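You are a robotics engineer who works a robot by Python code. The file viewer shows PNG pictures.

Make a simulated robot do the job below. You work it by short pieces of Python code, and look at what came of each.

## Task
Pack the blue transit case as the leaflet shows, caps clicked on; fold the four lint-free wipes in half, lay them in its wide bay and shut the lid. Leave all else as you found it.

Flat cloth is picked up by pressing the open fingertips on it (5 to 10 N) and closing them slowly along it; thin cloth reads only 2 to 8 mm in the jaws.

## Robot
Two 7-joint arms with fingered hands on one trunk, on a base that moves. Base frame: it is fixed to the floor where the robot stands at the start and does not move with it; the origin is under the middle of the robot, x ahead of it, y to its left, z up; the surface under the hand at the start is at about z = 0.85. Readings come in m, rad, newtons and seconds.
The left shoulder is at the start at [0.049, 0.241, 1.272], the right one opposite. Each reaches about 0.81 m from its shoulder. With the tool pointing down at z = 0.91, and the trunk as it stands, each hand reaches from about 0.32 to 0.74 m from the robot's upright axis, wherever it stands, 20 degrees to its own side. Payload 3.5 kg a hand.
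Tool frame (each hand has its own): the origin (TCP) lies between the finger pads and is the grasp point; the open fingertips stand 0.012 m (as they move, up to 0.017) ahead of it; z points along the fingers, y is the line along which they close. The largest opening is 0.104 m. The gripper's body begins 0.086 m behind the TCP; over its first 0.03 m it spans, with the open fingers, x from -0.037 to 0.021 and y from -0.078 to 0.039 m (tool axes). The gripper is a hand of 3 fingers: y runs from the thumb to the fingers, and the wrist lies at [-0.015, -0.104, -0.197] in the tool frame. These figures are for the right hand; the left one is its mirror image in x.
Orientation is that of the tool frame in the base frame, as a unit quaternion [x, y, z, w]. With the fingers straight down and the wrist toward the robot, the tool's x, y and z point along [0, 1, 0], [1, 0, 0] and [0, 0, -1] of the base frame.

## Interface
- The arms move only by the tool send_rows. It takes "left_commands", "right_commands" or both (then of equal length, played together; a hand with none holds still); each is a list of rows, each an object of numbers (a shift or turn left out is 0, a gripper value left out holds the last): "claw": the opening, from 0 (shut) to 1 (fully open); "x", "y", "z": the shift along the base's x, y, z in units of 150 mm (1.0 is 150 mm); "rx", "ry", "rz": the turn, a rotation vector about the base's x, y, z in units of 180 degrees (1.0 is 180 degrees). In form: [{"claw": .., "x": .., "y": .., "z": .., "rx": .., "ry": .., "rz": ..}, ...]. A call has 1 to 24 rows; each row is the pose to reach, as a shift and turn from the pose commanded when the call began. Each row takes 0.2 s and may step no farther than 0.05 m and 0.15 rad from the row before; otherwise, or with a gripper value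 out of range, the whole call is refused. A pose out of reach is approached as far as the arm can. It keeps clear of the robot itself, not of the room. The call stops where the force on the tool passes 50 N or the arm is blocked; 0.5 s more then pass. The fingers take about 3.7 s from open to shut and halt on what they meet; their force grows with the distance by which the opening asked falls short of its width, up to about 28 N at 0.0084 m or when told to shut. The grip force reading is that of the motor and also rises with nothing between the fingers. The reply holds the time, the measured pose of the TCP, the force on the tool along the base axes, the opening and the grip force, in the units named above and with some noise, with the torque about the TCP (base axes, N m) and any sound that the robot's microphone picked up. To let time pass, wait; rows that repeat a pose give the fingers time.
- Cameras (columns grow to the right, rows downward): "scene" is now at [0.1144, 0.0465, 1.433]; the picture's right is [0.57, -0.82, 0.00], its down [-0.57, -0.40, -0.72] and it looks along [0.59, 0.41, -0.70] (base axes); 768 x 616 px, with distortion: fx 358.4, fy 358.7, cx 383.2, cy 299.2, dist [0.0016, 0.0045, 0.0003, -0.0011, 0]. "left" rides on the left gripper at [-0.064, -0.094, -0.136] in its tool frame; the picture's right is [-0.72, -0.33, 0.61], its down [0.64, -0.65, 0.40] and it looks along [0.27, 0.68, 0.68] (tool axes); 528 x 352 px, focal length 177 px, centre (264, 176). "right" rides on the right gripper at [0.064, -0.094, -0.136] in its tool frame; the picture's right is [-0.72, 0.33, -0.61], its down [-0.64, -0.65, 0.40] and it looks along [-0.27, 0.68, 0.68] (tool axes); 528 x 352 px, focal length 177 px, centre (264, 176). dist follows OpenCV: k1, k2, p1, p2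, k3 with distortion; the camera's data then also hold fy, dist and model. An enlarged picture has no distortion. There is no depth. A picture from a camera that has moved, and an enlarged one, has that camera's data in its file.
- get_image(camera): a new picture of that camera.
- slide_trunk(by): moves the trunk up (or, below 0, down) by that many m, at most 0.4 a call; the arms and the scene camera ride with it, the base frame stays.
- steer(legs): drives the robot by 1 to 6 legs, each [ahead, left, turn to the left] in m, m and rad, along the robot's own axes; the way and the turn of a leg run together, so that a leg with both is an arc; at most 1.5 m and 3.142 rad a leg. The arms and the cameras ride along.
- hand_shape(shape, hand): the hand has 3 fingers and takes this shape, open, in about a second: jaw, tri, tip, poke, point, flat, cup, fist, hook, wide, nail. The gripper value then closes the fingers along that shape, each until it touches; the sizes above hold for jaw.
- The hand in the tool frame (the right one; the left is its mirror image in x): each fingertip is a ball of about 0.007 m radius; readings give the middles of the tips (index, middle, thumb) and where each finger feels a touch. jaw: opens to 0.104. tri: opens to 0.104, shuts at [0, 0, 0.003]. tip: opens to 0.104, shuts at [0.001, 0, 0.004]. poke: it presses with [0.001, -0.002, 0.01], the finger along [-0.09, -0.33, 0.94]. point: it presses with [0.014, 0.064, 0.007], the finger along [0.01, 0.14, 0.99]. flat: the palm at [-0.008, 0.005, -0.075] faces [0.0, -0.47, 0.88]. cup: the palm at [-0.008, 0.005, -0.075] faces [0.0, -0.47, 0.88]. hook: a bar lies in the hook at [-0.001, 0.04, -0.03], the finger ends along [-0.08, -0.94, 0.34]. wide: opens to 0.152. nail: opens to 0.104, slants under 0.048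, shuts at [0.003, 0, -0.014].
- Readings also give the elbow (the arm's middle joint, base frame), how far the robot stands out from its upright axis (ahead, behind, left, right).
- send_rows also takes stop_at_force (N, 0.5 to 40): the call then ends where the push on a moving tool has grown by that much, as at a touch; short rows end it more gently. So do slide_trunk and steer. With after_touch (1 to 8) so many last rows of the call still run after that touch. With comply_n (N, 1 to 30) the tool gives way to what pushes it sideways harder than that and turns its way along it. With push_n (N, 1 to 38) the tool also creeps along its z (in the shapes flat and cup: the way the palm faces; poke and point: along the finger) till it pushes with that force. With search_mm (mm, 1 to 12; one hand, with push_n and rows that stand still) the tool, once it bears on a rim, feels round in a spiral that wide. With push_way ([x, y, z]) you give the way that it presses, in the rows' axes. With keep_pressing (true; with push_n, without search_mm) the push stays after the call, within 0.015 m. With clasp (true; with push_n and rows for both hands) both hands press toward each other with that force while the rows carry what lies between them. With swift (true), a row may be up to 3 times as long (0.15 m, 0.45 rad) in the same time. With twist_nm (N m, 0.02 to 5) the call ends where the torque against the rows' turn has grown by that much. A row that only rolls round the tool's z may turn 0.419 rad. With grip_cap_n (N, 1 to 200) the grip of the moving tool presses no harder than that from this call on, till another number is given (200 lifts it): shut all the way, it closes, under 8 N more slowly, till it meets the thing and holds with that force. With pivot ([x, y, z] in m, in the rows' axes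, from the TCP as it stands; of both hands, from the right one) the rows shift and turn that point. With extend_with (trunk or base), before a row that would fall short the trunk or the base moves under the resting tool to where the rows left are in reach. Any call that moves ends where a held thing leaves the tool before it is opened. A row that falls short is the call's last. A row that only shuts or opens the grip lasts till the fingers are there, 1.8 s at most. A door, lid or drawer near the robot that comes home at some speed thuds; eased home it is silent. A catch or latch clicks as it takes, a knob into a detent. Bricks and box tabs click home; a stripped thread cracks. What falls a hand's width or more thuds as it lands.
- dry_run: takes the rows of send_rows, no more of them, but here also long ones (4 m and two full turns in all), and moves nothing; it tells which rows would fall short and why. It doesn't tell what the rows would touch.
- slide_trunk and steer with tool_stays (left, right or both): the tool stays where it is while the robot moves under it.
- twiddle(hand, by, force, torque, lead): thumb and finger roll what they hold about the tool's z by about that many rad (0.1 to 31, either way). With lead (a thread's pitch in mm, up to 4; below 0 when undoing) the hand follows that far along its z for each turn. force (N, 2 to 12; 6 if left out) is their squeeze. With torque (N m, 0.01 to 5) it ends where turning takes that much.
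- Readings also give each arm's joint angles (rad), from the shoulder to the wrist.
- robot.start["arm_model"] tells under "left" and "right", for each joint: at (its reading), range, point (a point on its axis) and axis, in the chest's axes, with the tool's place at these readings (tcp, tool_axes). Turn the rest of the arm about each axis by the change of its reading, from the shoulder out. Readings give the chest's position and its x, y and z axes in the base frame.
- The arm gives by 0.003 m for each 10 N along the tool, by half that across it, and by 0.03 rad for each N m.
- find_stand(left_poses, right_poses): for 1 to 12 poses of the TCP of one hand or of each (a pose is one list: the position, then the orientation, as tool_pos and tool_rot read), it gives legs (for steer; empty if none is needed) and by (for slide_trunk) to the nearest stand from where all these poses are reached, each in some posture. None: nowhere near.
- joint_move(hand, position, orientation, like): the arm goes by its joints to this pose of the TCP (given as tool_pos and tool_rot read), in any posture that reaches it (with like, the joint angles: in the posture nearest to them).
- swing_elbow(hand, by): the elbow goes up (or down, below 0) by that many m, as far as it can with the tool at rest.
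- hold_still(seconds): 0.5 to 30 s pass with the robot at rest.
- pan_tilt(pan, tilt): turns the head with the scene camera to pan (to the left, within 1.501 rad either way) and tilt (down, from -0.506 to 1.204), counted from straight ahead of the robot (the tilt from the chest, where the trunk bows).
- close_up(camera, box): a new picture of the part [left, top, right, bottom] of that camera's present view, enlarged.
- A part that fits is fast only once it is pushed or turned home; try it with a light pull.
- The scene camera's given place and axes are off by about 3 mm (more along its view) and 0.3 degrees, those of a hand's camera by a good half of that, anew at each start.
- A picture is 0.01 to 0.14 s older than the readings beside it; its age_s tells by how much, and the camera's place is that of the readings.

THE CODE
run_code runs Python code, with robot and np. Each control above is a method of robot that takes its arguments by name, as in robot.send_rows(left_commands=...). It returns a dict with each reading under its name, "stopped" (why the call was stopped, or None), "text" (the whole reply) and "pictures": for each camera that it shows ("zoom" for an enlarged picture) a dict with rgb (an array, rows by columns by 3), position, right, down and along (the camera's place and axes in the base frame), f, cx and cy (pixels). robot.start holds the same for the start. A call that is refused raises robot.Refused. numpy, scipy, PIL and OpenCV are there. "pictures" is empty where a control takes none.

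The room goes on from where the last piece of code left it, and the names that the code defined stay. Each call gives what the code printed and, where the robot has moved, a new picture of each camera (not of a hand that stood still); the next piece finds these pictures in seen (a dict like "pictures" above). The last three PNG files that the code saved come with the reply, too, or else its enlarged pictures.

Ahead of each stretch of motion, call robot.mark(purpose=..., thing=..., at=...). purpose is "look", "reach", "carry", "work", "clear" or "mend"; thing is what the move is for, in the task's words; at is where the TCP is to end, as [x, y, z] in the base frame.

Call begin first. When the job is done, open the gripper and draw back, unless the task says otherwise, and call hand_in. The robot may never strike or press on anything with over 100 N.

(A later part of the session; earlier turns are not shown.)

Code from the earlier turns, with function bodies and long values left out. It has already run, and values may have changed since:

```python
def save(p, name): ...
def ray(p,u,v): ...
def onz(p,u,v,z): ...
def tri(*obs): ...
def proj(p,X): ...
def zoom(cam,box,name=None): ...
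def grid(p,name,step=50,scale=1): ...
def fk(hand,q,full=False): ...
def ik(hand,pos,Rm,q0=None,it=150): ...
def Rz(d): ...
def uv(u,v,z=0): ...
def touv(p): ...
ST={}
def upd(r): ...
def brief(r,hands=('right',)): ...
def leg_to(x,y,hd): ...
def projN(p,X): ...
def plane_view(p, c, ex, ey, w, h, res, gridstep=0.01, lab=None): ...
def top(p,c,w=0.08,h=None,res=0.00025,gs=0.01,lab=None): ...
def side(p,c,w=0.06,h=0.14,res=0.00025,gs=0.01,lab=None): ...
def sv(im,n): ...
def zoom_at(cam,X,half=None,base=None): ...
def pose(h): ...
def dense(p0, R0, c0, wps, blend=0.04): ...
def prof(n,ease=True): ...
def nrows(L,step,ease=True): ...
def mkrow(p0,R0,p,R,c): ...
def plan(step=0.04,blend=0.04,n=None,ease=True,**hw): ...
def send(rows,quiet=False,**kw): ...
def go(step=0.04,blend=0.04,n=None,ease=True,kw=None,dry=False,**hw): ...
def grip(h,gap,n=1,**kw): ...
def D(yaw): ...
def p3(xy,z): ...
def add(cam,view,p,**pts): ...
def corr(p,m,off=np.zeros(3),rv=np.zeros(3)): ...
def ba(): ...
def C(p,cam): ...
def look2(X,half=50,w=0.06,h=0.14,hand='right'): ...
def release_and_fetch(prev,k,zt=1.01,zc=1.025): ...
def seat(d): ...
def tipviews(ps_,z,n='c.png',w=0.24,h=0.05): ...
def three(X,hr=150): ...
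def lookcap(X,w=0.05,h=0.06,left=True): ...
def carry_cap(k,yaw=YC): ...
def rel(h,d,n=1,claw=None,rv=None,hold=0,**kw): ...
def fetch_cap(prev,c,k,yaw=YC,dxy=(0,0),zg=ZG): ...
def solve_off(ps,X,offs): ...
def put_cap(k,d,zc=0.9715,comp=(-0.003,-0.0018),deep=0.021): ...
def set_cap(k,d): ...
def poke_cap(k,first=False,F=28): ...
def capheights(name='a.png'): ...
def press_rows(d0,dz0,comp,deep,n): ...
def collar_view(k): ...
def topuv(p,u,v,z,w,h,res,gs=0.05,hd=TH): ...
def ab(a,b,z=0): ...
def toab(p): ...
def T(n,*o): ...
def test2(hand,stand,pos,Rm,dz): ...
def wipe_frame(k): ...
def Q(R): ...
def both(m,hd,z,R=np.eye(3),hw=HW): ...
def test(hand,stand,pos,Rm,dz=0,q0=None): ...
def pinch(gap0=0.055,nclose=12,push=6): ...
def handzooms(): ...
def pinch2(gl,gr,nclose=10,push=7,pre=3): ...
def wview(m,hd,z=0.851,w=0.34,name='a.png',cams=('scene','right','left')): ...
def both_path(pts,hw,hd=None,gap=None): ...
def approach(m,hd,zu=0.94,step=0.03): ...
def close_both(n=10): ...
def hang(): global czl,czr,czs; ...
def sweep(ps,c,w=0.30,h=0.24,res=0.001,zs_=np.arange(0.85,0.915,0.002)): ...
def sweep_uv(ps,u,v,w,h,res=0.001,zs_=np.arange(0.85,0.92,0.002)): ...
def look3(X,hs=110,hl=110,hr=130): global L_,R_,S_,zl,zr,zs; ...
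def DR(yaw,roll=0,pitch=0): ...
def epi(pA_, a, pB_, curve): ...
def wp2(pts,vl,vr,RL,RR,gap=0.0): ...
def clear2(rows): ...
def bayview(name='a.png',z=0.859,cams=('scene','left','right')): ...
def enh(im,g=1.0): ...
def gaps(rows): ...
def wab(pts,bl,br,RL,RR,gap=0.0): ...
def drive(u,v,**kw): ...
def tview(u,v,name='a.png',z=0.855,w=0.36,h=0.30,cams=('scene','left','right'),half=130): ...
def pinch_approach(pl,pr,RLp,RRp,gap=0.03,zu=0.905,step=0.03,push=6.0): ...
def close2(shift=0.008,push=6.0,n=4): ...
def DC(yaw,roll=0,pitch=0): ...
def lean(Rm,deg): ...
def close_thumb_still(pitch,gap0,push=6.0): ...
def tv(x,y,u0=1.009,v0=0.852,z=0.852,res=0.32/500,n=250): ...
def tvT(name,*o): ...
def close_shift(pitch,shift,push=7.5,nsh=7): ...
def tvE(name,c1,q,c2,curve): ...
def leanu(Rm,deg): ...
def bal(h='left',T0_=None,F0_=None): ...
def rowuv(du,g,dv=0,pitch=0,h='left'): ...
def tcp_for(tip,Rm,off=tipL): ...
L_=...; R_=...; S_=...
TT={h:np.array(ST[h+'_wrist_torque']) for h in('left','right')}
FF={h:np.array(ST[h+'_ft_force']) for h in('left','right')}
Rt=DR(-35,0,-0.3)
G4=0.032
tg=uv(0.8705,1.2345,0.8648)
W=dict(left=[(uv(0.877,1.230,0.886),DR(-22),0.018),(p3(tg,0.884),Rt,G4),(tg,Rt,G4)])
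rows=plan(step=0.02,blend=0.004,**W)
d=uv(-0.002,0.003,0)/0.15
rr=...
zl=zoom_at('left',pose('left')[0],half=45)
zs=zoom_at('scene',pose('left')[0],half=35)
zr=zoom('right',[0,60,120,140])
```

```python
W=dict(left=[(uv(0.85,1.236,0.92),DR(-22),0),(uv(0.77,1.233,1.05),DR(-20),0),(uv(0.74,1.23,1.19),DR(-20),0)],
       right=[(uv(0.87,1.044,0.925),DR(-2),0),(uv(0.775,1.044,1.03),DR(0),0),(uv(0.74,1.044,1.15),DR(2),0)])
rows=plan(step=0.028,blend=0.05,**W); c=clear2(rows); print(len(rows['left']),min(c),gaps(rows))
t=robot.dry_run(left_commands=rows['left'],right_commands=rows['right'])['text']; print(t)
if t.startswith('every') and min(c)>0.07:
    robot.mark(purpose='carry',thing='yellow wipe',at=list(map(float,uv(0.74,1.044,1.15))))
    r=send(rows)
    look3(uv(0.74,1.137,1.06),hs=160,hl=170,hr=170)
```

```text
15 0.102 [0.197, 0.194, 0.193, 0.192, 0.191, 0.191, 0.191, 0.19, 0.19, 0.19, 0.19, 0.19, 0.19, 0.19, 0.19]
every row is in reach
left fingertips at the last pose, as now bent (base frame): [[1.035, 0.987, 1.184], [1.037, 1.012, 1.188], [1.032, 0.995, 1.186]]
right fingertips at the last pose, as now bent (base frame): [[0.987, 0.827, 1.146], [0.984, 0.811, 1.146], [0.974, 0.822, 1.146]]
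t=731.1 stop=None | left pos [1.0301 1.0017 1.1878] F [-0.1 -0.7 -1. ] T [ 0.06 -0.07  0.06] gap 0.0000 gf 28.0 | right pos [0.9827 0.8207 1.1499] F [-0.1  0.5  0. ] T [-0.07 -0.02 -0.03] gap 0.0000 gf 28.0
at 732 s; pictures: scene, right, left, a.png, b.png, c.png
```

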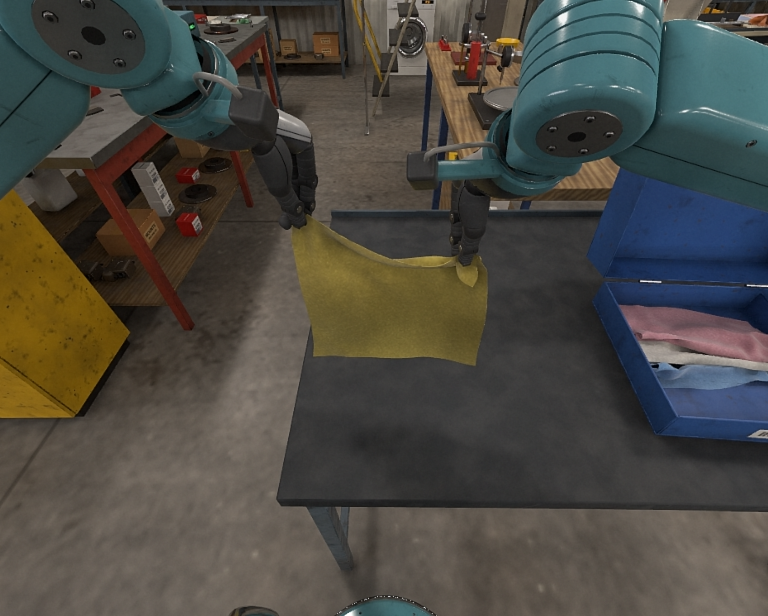

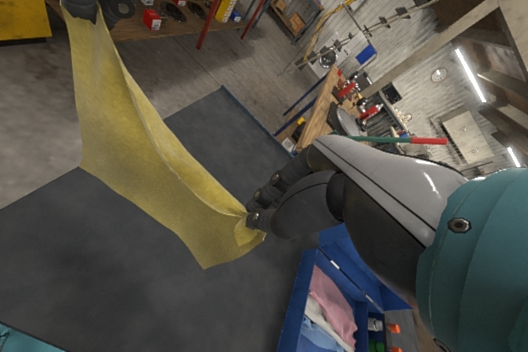

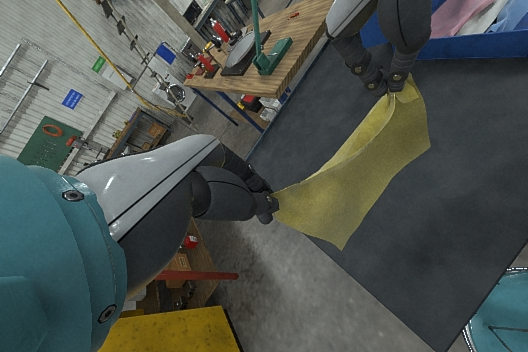

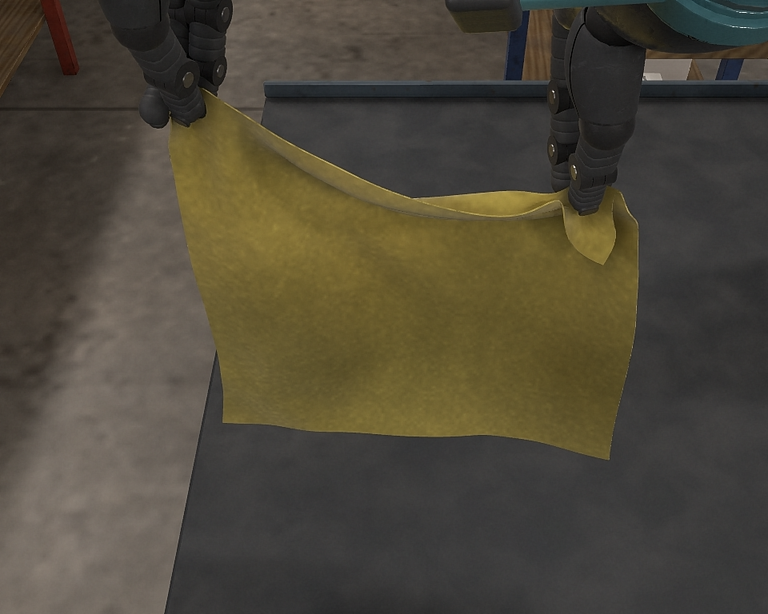

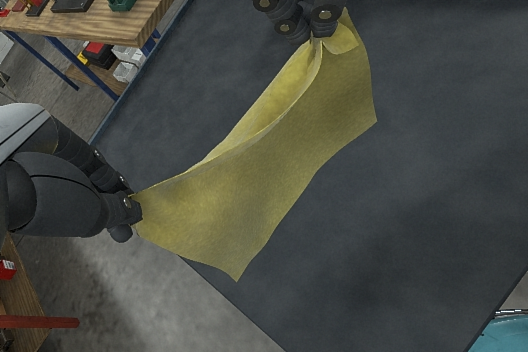

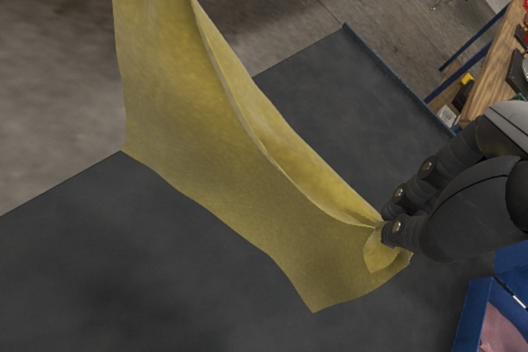

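```python
pl0,pr0=touv(pose('left')[0]),touv(pose('right')[0])
BL=T('BL',(S_,223,422),(L_,238,282),(R_,121,151)); print(touv(BL)-pl0)
BR=T('BR',(S_,609,460),(L_,376,121),(R_,312,313)); print(touv(BR)-pr0)
Dt=T('tab',(S_,604,264),(L_,359,47),(R_,371,273)); print(touv(Dt)-pr0)
b=epi(S_,(430,436),L_,[(238,282),(265,247),(290,205),(320,168),(376,121)]); print(b[0],touv(b[1])-pr0)
Sh=T('shoulder',(S_,638,224),(L_,349,10),(R_,410,262)); print(touv(Sh)-pr0)
print(np.linalg.norm(BL-BR))
```

```text
BL [1.0286 1.0124 0.9571] ab [0.6571 1.285  0.9571] uv [0.7359 1.2416 0.9571] [0.0016, 0.0016, 0.0029]
[-0.0041  0.01   -0.2307]
BR [0.9464 0.784  0.9506] ab [0.6511 1.0423 0.9506] uv [0.7148 0.9997 0.9506] [0.0005, 0.003, 0.0025]
[-0.0257 -0.0448 -0.1993]
tab [0.9567 0.8141 1.114 ] ab [0.6513 1.0742 1.114 ] uv [0.717  1.0315 1.114 ] [0.0015, 0.0024, 0.001]
[-0.0234 -0.013  -0.0359]
0.0004 [ 0.0038  0.0648 -0.2168]
shoulder [0.967  0.7938 1.1286] ab [0.6675 1.0581 1.1286] uv [0.7322 1.0144 1.1286] [0.0002, 0.0012, 0.0014]
[-0.0083 -0.0301 -0.0213]
0.24283708999111017
at 732 s; pictures: none, as the robot has not moved
```

```python
robot.mark(purpose='carry',thing='yellow wipe',at=list(map(float,ab(0.672,0.516,1.075))))
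r=drive(0.25,0.58)
print(toab(pose('left')[0]),toab(pose('right')[0]))
RLk,RRk=DC(-18),DC(4)
W=dict(left=[(ab(0.658,0.703,1.16),RLk,0),(ab(0.655,0.703,1.105),RLk,0)],right=[(ab(0.672,0.516,1.127),RRk,0),(ab(0.670,0.516,1.075),RRk,0)])
rows=plan(step=0.025,blend=0.03,**W); c=clear2(rows); print(len(rows['left']),min(c),gaps(rows))
t=robot.dry_run(left_commands=rows['left'],right_commands=rows['right'])['text']; print(t)
if t.startswith('every') and min(c)>0.07:
    r=send(rows)
    look3(ab(0.66,0.60,0.93),hs=140,hl=150,hr=150)
```

```text
t=735.7 stop=None | left pos [0.8561 0.48   1.1879] F [-0.2 -0.6  0.1] T [ 0.1  -0.03  0.05] gap 0.0000 gf 27.2 | right pos [0.8082 0.2984 1.1494] F [-0.7  1.   0.4] T [-0.14 -0.06 -0.07] gap 0.0000 gf 27.6
base [0.2453 0.586  0.    ] -14.839606893888321 L [0.7051 0.6828 1.1879] R [0.7052 0.495  1.1494]
[0.6612 0.7254 1.1879] [0.6729 0.5379 1.1494]
5 0.106 [0.192, 0.191, 0.19, 0.19, 0.19]
every row is in reach
left fingertips at the last pose, as now bent (base frame): [[0.853, 0.449, 1.1], [0.848, 0.47, 1.104], [0.848, 0.455, 1.104]]
right fingertips at the last pose, as now bent (base frame): [[0.803, 0.285, 1.071], [0.799, 0.269, 1.071], [0.79, 0.281, 1.071]]
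t=737.3 stop=None | left pos [0.8435 0.4607 1.1052] F [-0.3 -0.6 -0.3] T [ 0.1  -0.06  0.08] gap 0.0000 gf 28.1 | right pos [0.7985 0.2789 1.0747] F [-0.2  0.1  0.1] T [-0.03 -0.03  0.  ] gap 0.0000 gf 27.8
at 738 s; pictures: scene, right, left, a.png, b.png, c.png
```

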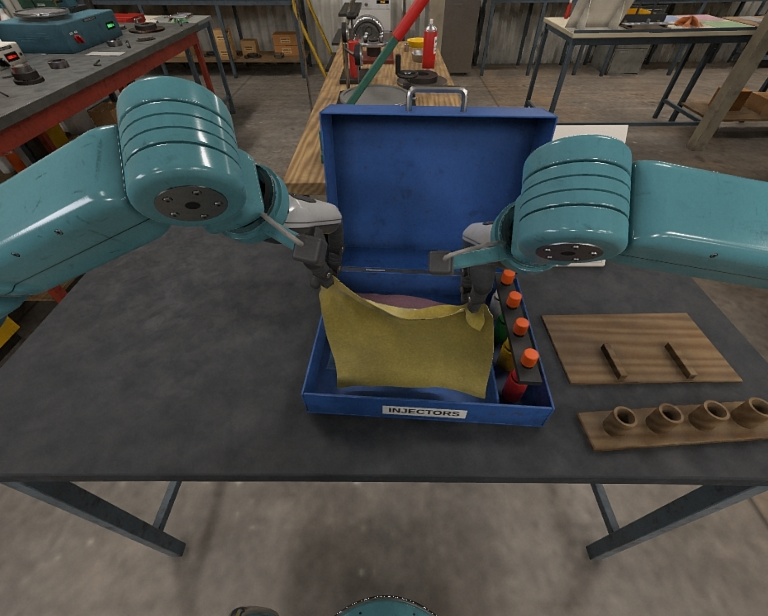

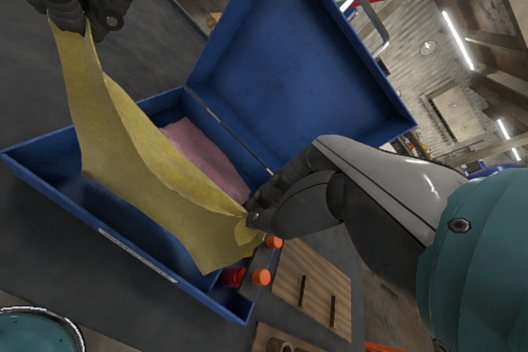

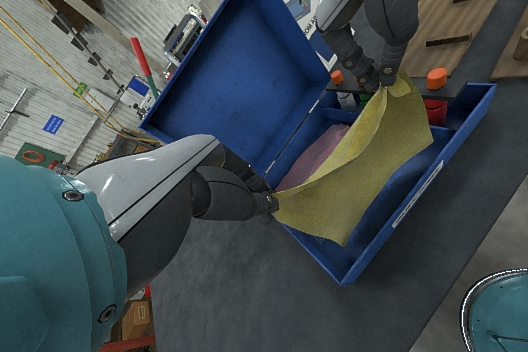

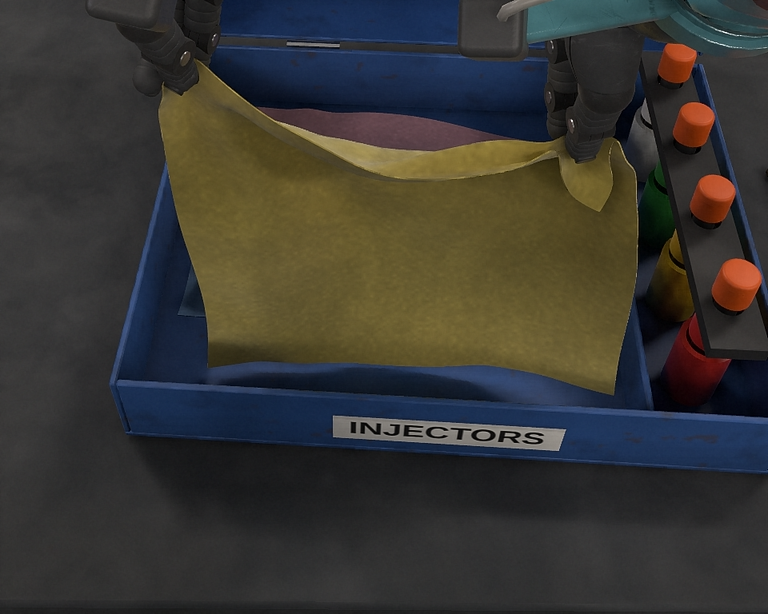

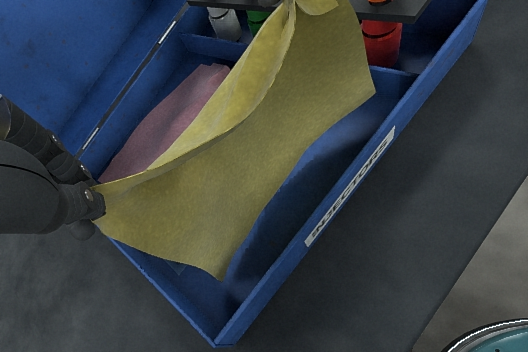

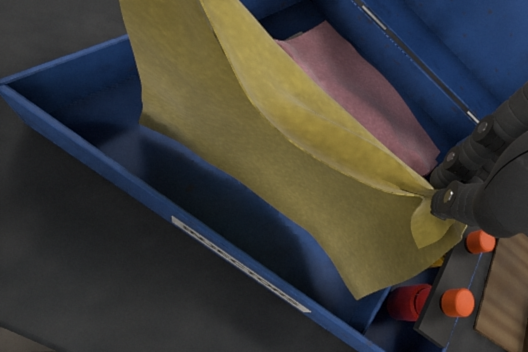

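```python
T('BL',(S_,209,368),(L_,222,281),(R_,140,122)); T('BR',(S_,614,394),(L_,375,92),(R_,356,300))
b=epi(S_,(420,365),L_,[(222,281),(245,235),(275,190),(310,145),(375,92)]); print(b[0],toab(b[1]))
W=dict(left=[(ab(0.660,0.703,1.09),RLk,0),(ab(0.70,0.703,1.062),RLk,0),(ab(0.765,0.703,1.005),RLk,0),(ab(0.815,0.703,0.965),RLk,0)],
       right=[(ab(0.675,0.516,1.058),RRk,0),(ab(0.712,0.516,1.028),RRk,0),(ab(0.768,0.516,0.975),RRk,0),(ab(0.808,0.516,0.94),RRk,0)])
rows=plan(step=0.02,blend=0.03,**W); c=clear2(rows); print(len(rows['left']),min(c),gaps(rows))
t=robot.dry_run(left_commands=rows['left'],right_commands=rows['right'])['text']; print(t)
if t.startswith('every') and min(c)>0.07:
    robot.mark(purpose='work',thing='yellow wipe (lay its lower half)',at=list(map(float,ab(0.808,0.516,0.94))))
    r=send(rows)
    look3(ab(0.73,0.60,0.885),hs=110,hl=150,hr=150)
```

```text
BL [0.8439 0.4658 0.8629] ab [0.6541 0.708  0.8629] uv [0.6969 0.6659 0.8629] [0.0003, 0.0013, 0.0012]
BR [0.7554 0.2403 0.882 ] ab [0.6411 0.4661 0.882 ] uv [0.6689 0.4253 0.882 ] [0.0005, 0.0012, 0.0013]
0.0004 [0.6666 0.5774 0.8599]
13 0.101 [0.19, 0.19, 0.19, 0.189, 0.189, 0.189, 0.189, 0.189, 0.189, 0.189, 0.189, 0.189, 0.189]
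every row is in reach
left fingertips at the last pose, as now bent (base frame): [[1.004, 0.398, 0.96], [1.0, 0.419, 0.964], [0.999, 0.405, 0.964]]
right fingertips at the last pose, as now bent (base frame): [[0.934, 0.241, 0.936], [0.93, 0.225, 0.936], [0.921, 0.237, 0.936]]
t=743.9 stop=None | left pos [0.9952 0.4105 0.9645] F [-0.2 -0.5 -0.2] T [ 0.07 -0.05  0.07] gap 0.0000 gf 27.8 | right pos [0.9295 0.2347 0.9406] F [-0.2  0.5  0.7] T [-0.08  0.02 -0.02] gap 0.0000 gf 27.8
at 745 s; pictures: scene, right, left, a.png, b.png, c.png
```

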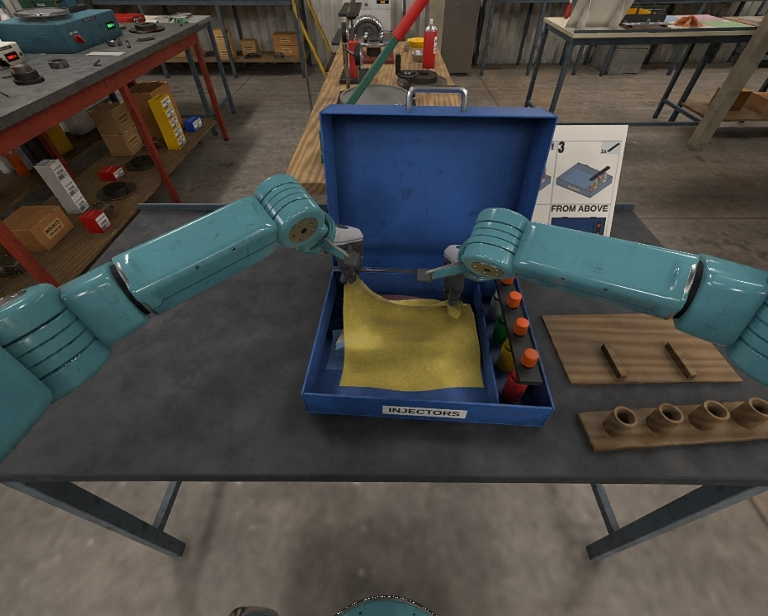

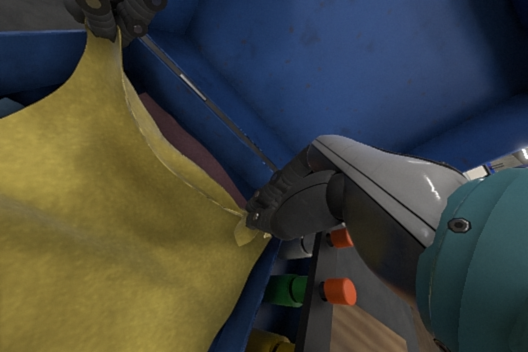

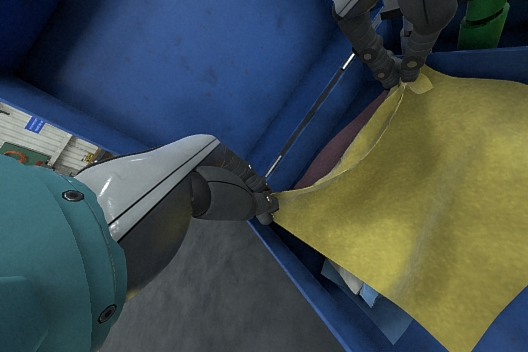

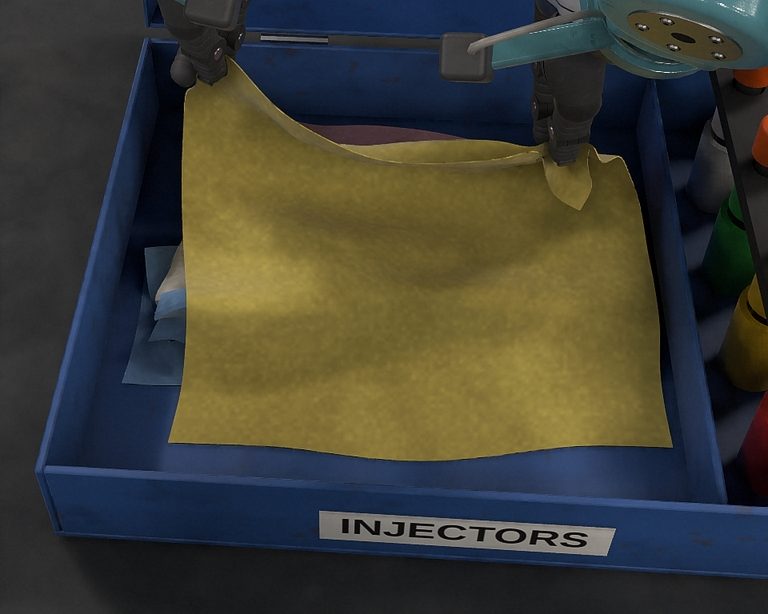

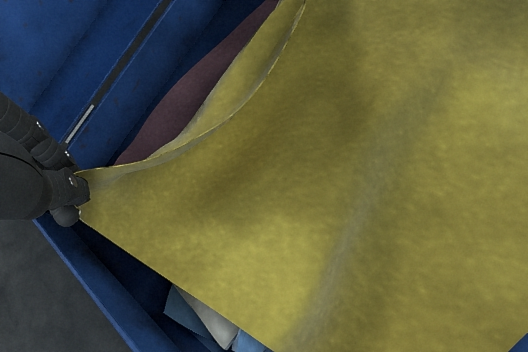

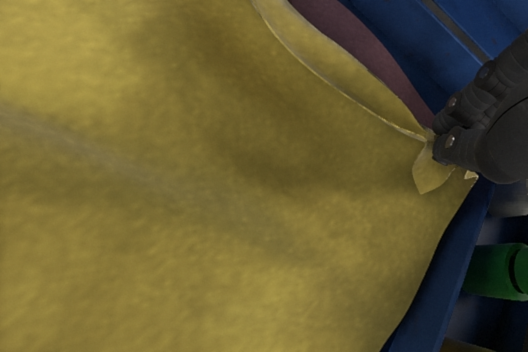

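```python
BLy=onz(S_,169,442,0.858); BRy=onz(S_,672,447,0.858); print(toab(BLy),toab(BRy),toab(onz(S_,420,461,0.858)))
RLf,RRf=DC(-15,0,-22),DC(3,0,-24)
W=dict(left=[(ab(0.785,0.703,0.962),DC(-17,0,-4),0),(ab(0.73,0.703,0.948),DC(-16,0,-13),0),(ab(0.683,0.703,0.915),RLf,0)],
       right=[(ab(0.785,0.515,0.942),DC(4,0,-5),0),(ab(0.745,0.513,0.937),DC(3,0,-15),0),(ab(0.713,0.511,0.917),RRf,0)])
rows=plan(step=0.02,blend=0.03,**W); c=clear2(rows); print(len(rows['left']),min(c),gaps(rows))
t=robot.dry_run(left_commands=rows['left'],right_commands=rows['right'])['text']; print(t)
if t.startswith('every') and min(c)>0.07:
    robot.mark(purpose='work',thing='yellow wipe (fold top half over)',at=list(map(float,ab(0.713,0.511,0.917))))
    r=send(rows)
    look3(ab(0.71,0.60,0.88),hs=110,hl=170,hr=170)
```

```text
[0.6617 0.7064 0.858 ] [0.6749 0.4591 0.858 ] [0.6592 0.5825 0.858 ]
9 0.09 [0.189, 0.189, 0.189, 0.19, 0.191, 0.192, 0.193, 0.194, 0.194]
every row is in reach
left fingertips at the last pose, as now bent (base frame): [[0.877, 0.442, 0.905], [0.874, 0.461, 0.915], [0.873, 0.447, 0.912]]
right fingertips at the last pose, as now bent (base frame): [[0.841, 0.267, 0.912], [0.836, 0.251, 0.912], [0.828, 0.263, 0.917]]
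t=749.8 stop=None | left pos [0.8693 0.4518 0.9155] F [ 0.5 -1.7  0.4] T [0.28 0.02 0.04] gap 0.0000 gf 27.8 | right pos [0.8376 0.2599 0.9168] F [ 0.7 -0.7  0. ] T [0.1  0.13 0.08] gap 0.0000 gf 27.6
at 750 s; pictures: scene, right, left, a.png, b.png, c.png
```

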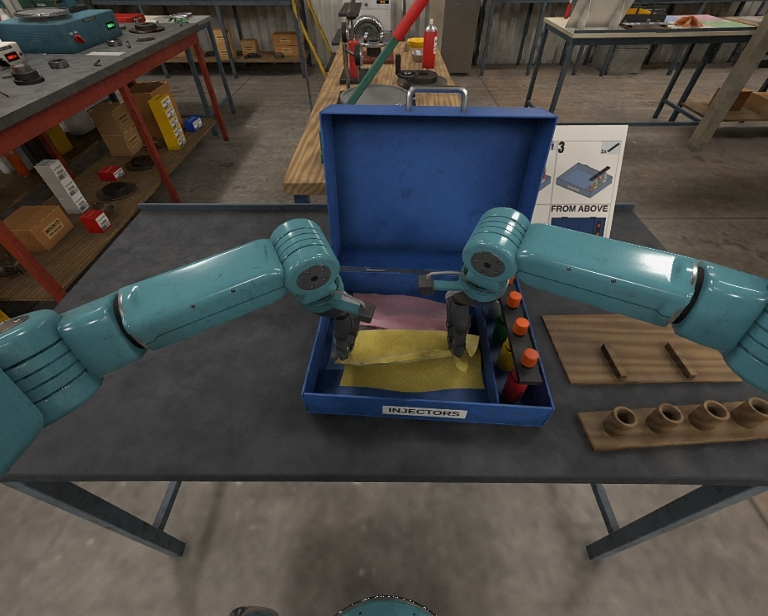

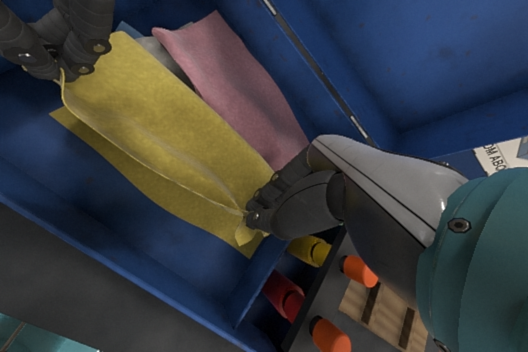

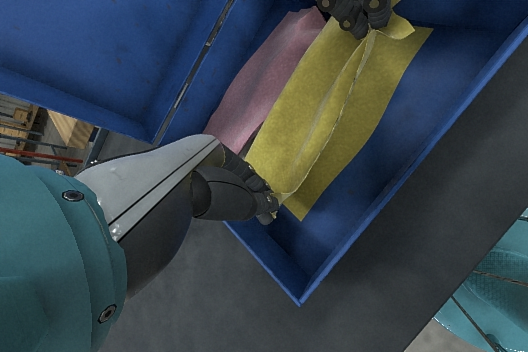

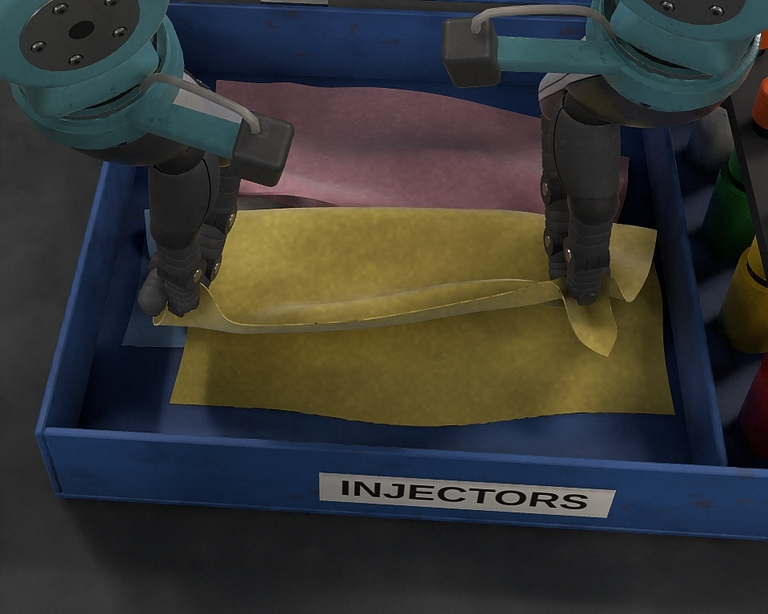

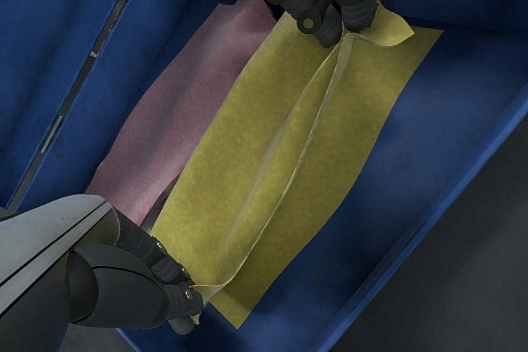

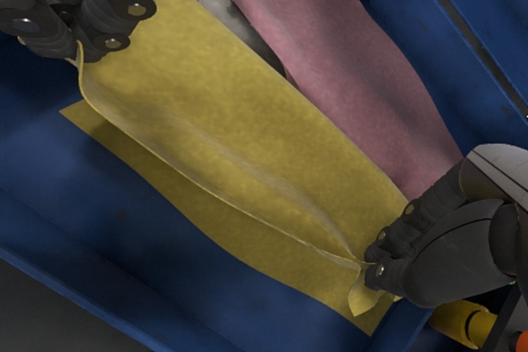

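```python
T('BL',(S_,170,403),(L_,237,329),(R_,59,110)); T('BR',(S_,675,414),(L_,444,30),(R_,370,336))
T('tabR',(S_,608,356),(L_,414,33),(R_,355,316)); T('cornerL',(S_,154,323),(L_,197,325))
T('edge Z',(S_,630,302),(R_,397,299))
b=epi(S_,(400,315),L_,[(225,285),(255,245),(285,185),(315,115),(340,60)]); print('top edge mid',b[0],toab(b[1]))
b=epi(S_,(400,208),L_,[(148,235),(185,165),(225,100),(262,40),(285,10)]); print('fold mid',b[0],toab(b[1]))
print(toab(pose('left')[0]),toab(pose('right')[0]))
```

```text
BL [0.8526 0.4616 0.8556] ab [0.6637 0.7068 0.8556] uv [0.7064 0.6641 0.8556] [0.0004, 0.0006, 0.0004]
BR [0.7832 0.2217 0.8557] ab [0.6733 0.4573 0.8557] uv [0.7005 0.4144 0.8557] [0.0002, 0.0006, 0.0004]
tabR [0.8001 0.2566 0.8952] ab [0.6784 0.4957 0.8952] uv [0.708  0.4524 0.8952] [0.0004, 0.0007, 0.0003]
cornerL [0.8689 0.4615 0.9016] ab [0.6791 0.7119 0.9016] uv [0.7222 0.6682 0.9016] [0.0004, 0.0004]
edge Z [0.82   0.2376 0.9065] ab [0.7033 0.4839 0.9065] uv [0.7321 0.4392 0.9065] [0.0009, 0.0009]
top edge mid 0.0002 [0.6861 0.595  0.9091]
fold mid 0.0001 [0.7676 0.5961 0.8901]
[0.6826 0.7028 0.9155] [0.713  0.5107 0.9168]
at 750 s; pictures: none, as the robot has not moved
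```

```python
RRg=DC(36,0,-24)
W=dict(left=[(ab(0.677,0.700,0.895),RLf,0),(ab(0.675,0.699,0.874),RLf,0)],
       right=[(ab(0.700,0.500,0.905),RRg,0),(ab(0.700,0.500,0.881),RRg,0)])
rows=plan(step=0.016,blend=0.008,**W); c=clear2(rows); print(len(rows['left']),min(c),gaps(rows))
t=robot.dry_run(left_commands=rows['left'],right_commands=rows['right'])['text']; print(t)
if t.startswith('every') and min(c)>0.07:
    robot.mark(purpose='work',thing='yellow wipe (set its corners)',at=list(map(float,ab(0.700,0.500,0.881))))
    r=send(rows)
    look3(ab(0.70,0.58,0.87),hs=110,hl=170,hr=170)
```

```text
15 0.091 [0.195, 0.195, 0.196, 0.196, 0.197, 0.197, 0.198, 0.199, 0.199, 0.2, 0.201, 0.202, 0.202, 0.201, 0.201]
every row is in reach
left fingertips at the last pose, as now bent (base frame): [[0.869, 0.442, 0.864], [0.865, 0.46, 0.873], [0.865, 0.446, 0.87]]
right fingertips at the last pose, as now bent (base frame): [[0.821, 0.261, 0.876], [0.826, 0.246, 0.876], [0.814, 0.252, 0.881]]
t=753.3 stop=None | left pos [0.8608 0.4488 0.8753] F [-1.  -4.8  3.7] T [ 0.11 -0.06  0.03] gap 0.0000 gf 27.6 | right pos [0.8221 0.2557 0.8809] F [ 0.7  3.  -0.4] T [ 0.1  -0.07 -0.08] gap 0.0000 gf 28.1
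at 754 s; pictures: scene, right, left, a.png, b.png, c.png
```

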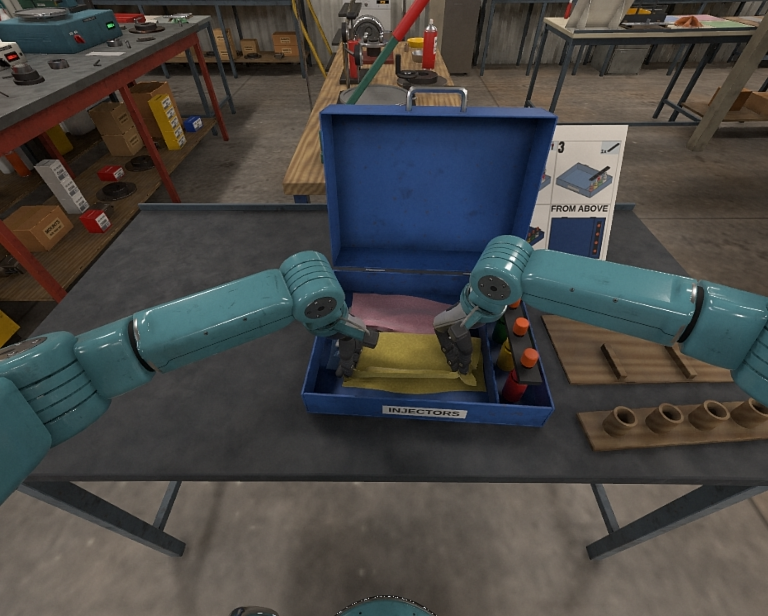

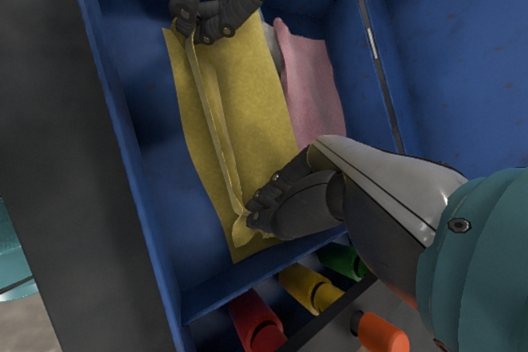

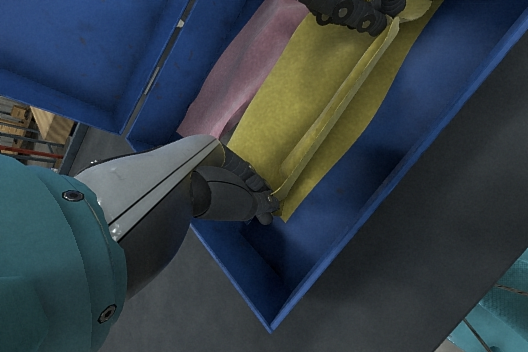

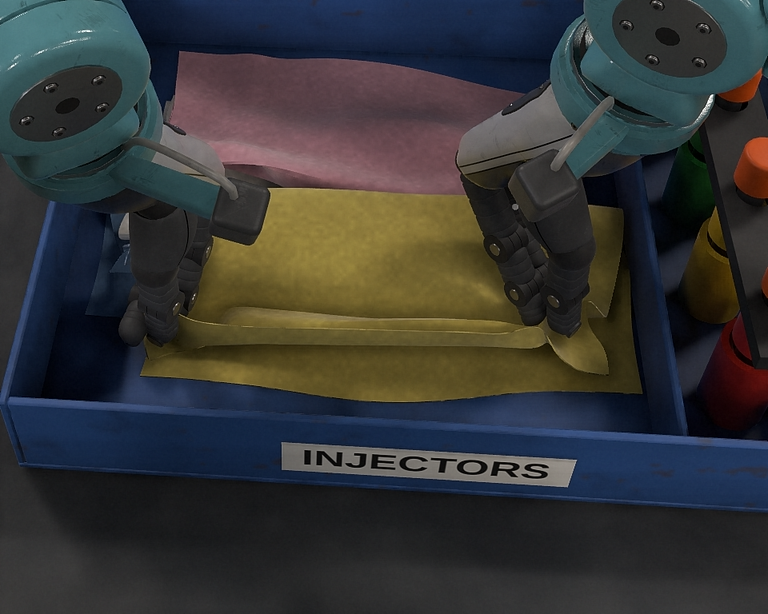

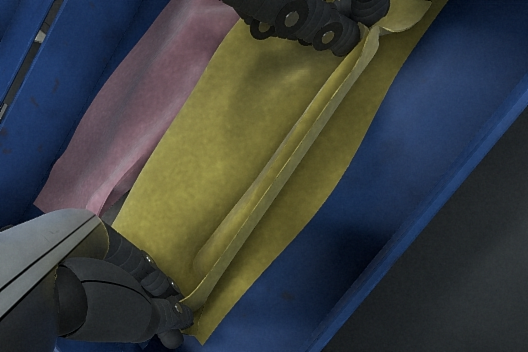

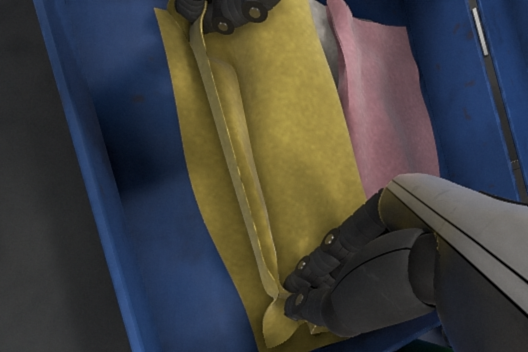

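```python
robot.mark(purpose='clear',thing='yellow wipe',at=list(map(float,ab(0.70,0.495,0.96))))
rows={}
for h,g,sw in (('left',0.016,0.007),('right',0.022,0.008)):
    Rm=pose(h)[1]; y=Rm[:,1]; yh=np.array([y[0],y[1],0]); yh/=np.linalg.norm(yh); rr=[]
    def mk(d,c): d=np.array(d)/0.15; return dict(claw=c/0.104,x=float(d[0]),y=float(d[1]),z=float(d[2]))
    up=np.array([0,0,1.0])
    rr.append(mk(0.003*up,0.0))
    for k in (1,2,3,4): rr.append(mk(0.003*up-y*g/2*k/4,g))
    b0=0.003*up-y*g/2
    rr.append(mk(b0,g))
    for s,z in ((0.6,0.002),(1.0,0.006),(1.0,0.018),(0.8,0.036),(0.5,0.056),(0.3,0.07)): rr.append(mk(b0-yh*sw*s+z*up,g))
    rows[h]=rr
print(min(clear2(rows)))
r=send(rows)
look3(ab(0.72,0.59,0.87),hs=110,hl=150,hr=150)
```

```text
0.111
t=756.3 stop=None | left pos [0.8529 0.4557 0.9499] F [ 0.1 -0.9  0.2] T [0.15 0.   0.  ] gap 0.0158 gf 0.1 | right pos [0.8095 0.2505 0.9587] F [ 0.  -0.9 -0.5] T [0.1  0.03 0.03] gap 0.0223 gf 0.1
at 756 s; pictures: scene, right, left, a.png, b.png, c.png
```

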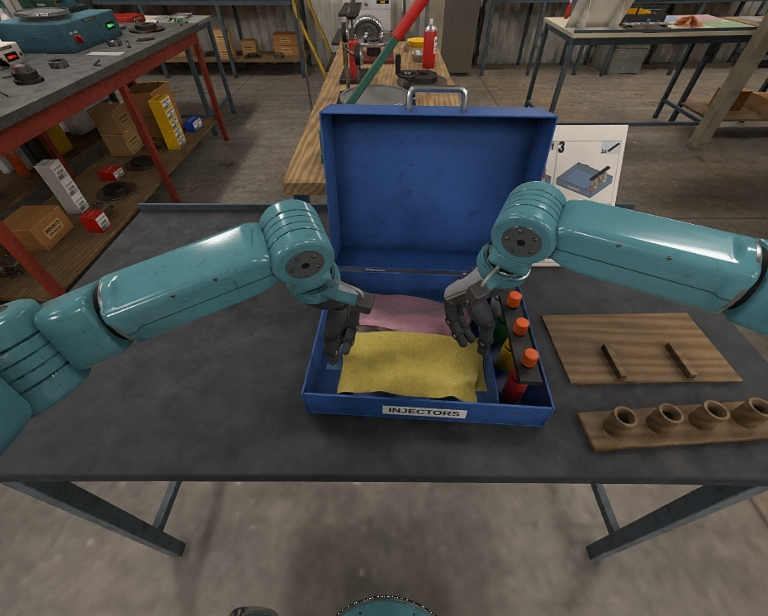

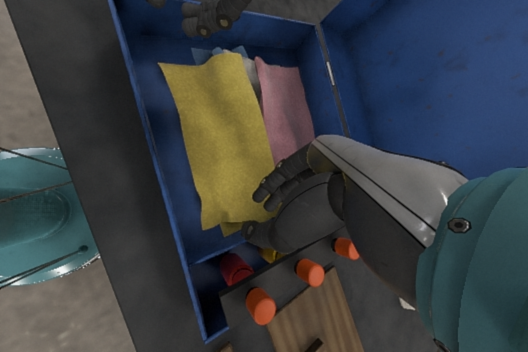

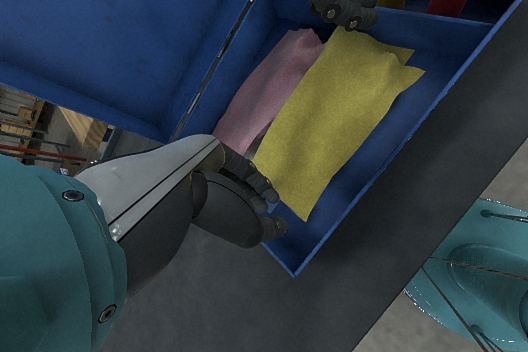

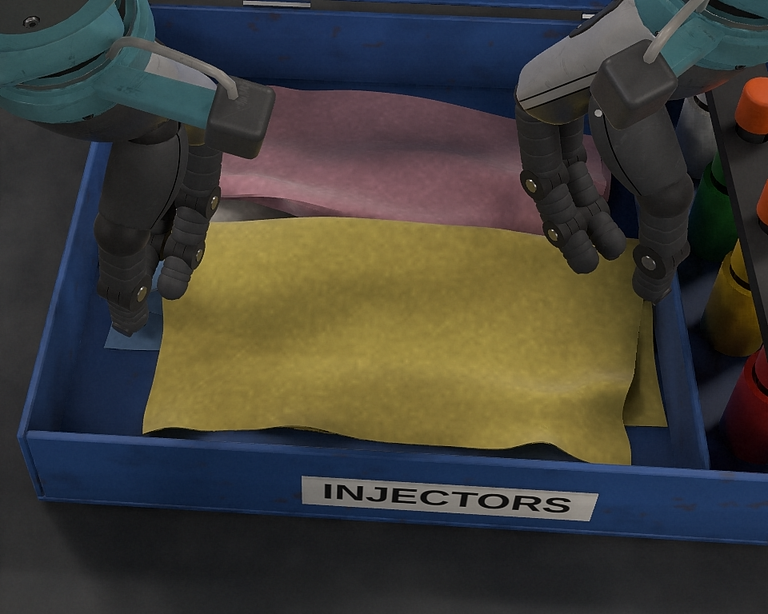

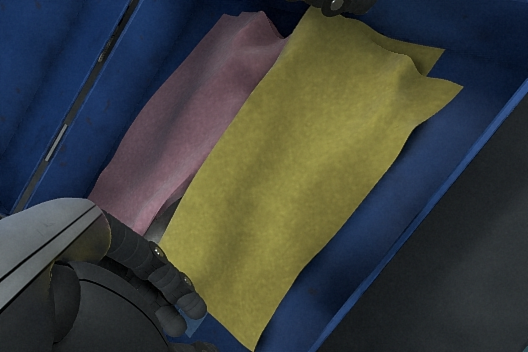

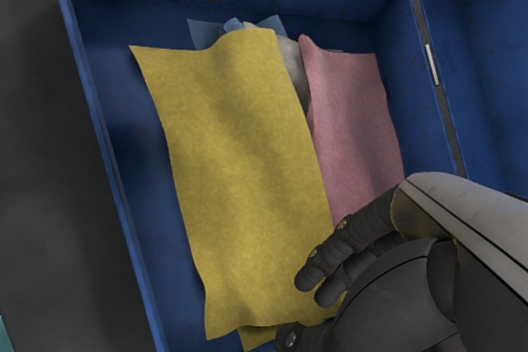

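```python
import inspect
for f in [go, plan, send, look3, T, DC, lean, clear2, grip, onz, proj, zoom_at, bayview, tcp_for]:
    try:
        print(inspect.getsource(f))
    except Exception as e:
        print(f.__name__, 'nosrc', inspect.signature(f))
print(brief())
```

```text
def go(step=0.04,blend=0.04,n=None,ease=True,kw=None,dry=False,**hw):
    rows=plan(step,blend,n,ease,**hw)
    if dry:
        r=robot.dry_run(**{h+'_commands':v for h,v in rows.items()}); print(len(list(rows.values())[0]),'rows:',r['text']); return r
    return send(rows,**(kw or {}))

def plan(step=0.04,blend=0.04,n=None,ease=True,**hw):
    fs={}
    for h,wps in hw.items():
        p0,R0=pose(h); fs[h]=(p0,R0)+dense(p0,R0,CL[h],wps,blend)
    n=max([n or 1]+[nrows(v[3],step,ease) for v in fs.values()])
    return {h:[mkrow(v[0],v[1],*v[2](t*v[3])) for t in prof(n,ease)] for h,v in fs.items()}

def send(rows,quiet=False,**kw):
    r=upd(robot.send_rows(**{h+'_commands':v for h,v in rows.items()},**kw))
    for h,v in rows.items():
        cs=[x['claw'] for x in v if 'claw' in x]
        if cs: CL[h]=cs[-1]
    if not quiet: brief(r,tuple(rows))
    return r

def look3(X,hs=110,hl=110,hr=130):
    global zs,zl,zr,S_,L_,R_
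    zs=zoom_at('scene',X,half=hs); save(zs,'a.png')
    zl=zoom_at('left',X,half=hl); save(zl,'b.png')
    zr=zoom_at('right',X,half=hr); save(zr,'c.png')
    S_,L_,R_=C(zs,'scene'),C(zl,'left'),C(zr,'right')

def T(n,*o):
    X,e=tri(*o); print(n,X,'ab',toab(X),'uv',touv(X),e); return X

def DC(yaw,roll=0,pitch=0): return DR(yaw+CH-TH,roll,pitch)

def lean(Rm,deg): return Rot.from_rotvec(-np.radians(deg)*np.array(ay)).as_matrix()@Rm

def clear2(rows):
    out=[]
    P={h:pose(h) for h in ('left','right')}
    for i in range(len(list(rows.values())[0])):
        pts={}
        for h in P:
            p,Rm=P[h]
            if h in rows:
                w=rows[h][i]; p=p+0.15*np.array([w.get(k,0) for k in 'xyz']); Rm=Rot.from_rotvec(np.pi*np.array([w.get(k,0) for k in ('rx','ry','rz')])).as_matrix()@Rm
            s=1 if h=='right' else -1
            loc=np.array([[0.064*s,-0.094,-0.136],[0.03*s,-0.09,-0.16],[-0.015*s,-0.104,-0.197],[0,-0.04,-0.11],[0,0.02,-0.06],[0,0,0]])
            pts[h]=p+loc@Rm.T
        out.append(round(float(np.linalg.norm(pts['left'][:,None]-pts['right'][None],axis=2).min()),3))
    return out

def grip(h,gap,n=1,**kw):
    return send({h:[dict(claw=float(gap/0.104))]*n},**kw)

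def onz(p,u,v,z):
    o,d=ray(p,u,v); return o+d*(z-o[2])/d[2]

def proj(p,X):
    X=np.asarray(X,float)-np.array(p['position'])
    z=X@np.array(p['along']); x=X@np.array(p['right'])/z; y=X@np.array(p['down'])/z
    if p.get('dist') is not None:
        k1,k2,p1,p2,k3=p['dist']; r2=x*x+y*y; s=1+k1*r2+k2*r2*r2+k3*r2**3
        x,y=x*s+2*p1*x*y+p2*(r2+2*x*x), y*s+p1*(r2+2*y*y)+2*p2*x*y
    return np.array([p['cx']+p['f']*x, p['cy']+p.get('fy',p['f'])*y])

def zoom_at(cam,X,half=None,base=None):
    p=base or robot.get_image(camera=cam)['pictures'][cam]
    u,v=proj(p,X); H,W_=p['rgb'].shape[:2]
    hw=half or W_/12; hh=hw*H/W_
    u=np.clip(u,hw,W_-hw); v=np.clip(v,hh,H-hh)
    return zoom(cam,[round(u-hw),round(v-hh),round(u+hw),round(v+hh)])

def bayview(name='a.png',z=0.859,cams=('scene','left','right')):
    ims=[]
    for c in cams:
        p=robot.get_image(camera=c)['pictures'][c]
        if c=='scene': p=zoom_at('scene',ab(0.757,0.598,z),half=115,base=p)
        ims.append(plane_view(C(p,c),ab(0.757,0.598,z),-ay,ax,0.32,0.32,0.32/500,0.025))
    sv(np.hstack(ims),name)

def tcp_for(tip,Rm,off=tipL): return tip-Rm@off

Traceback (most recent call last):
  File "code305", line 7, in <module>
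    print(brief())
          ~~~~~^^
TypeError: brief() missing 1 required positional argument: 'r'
at 756 s; pictures: none, as the robot has not moved
```

```python
print(pose('left')[0], toab(pose('left')[0]), toab(pose('right')[0]))
look3(ab(0.70,0.59,0.87),hs=130,hl=130,hr=130)
```

```text
[0.8529 0.4557 0.9499] [0.6658 0.7013 0.9499] [0.6893 0.4929 0.9587]
at 756 s; pictures: a.png, b.png, c.png
```

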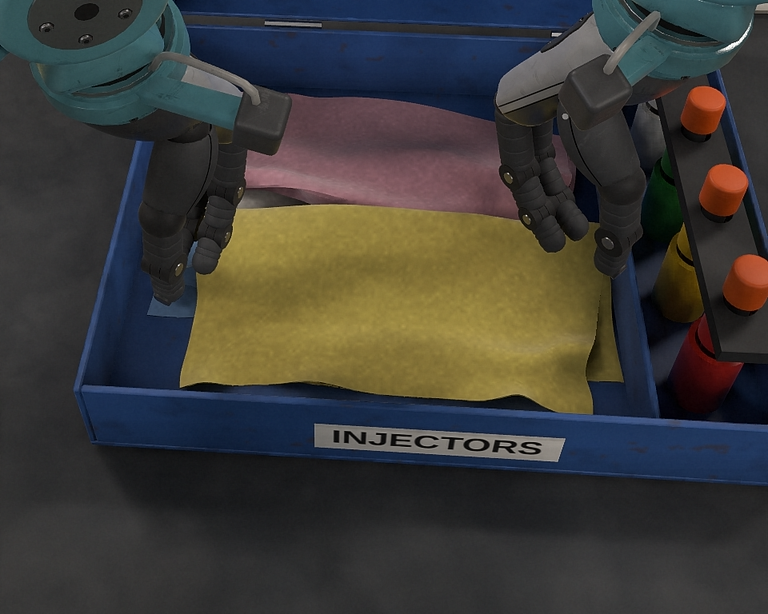

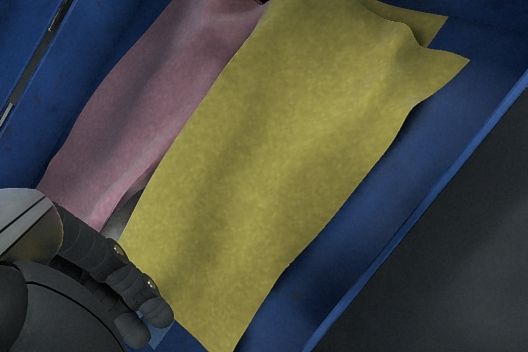

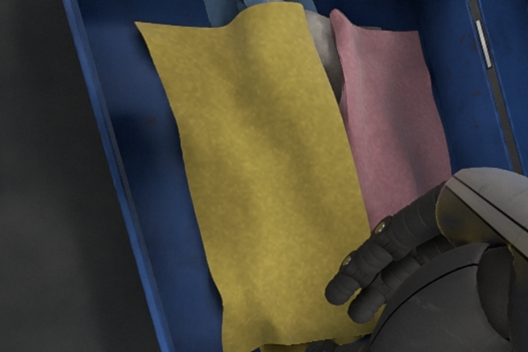

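```python
TR=T('TR',(S_,592,414),(L_,470,60))
BR=T('BR',(S_,622,381),(L_,448,16))
TL=T('TL',(S_,180,386),(R_,135,22))
print(np.linalg.norm(TR-BR))
print('fold R', toab(onz(S_,598,225,0.875)),'fold L',toab(onz(S_,215,208,0.875)))
bayview('a.png',z=0.865)
```

```text
TR [0.7602 0.2491 0.8605] ab [0.6429 0.4761 0.8605] uv [0.6714 0.4351 0.8605] [0.0014, 0.0014]
BR [0.7771 0.2211 0.8576] ab [0.6678 0.4548 0.8576] uv [0.6948 0.4123 0.8576] [0.0, 0.0]
TL [0.8355 0.4679 0.8623] ab [0.6454 0.7074 0.8623] uv [0.6882 0.6658 0.8623] [0.0002, 0.0002]
0.03283731028227753
fold R [0.7676 0.46   0.875 ] fold L [0.766  0.7028 0.875 ]
at 756 s; pictures: a.png
```

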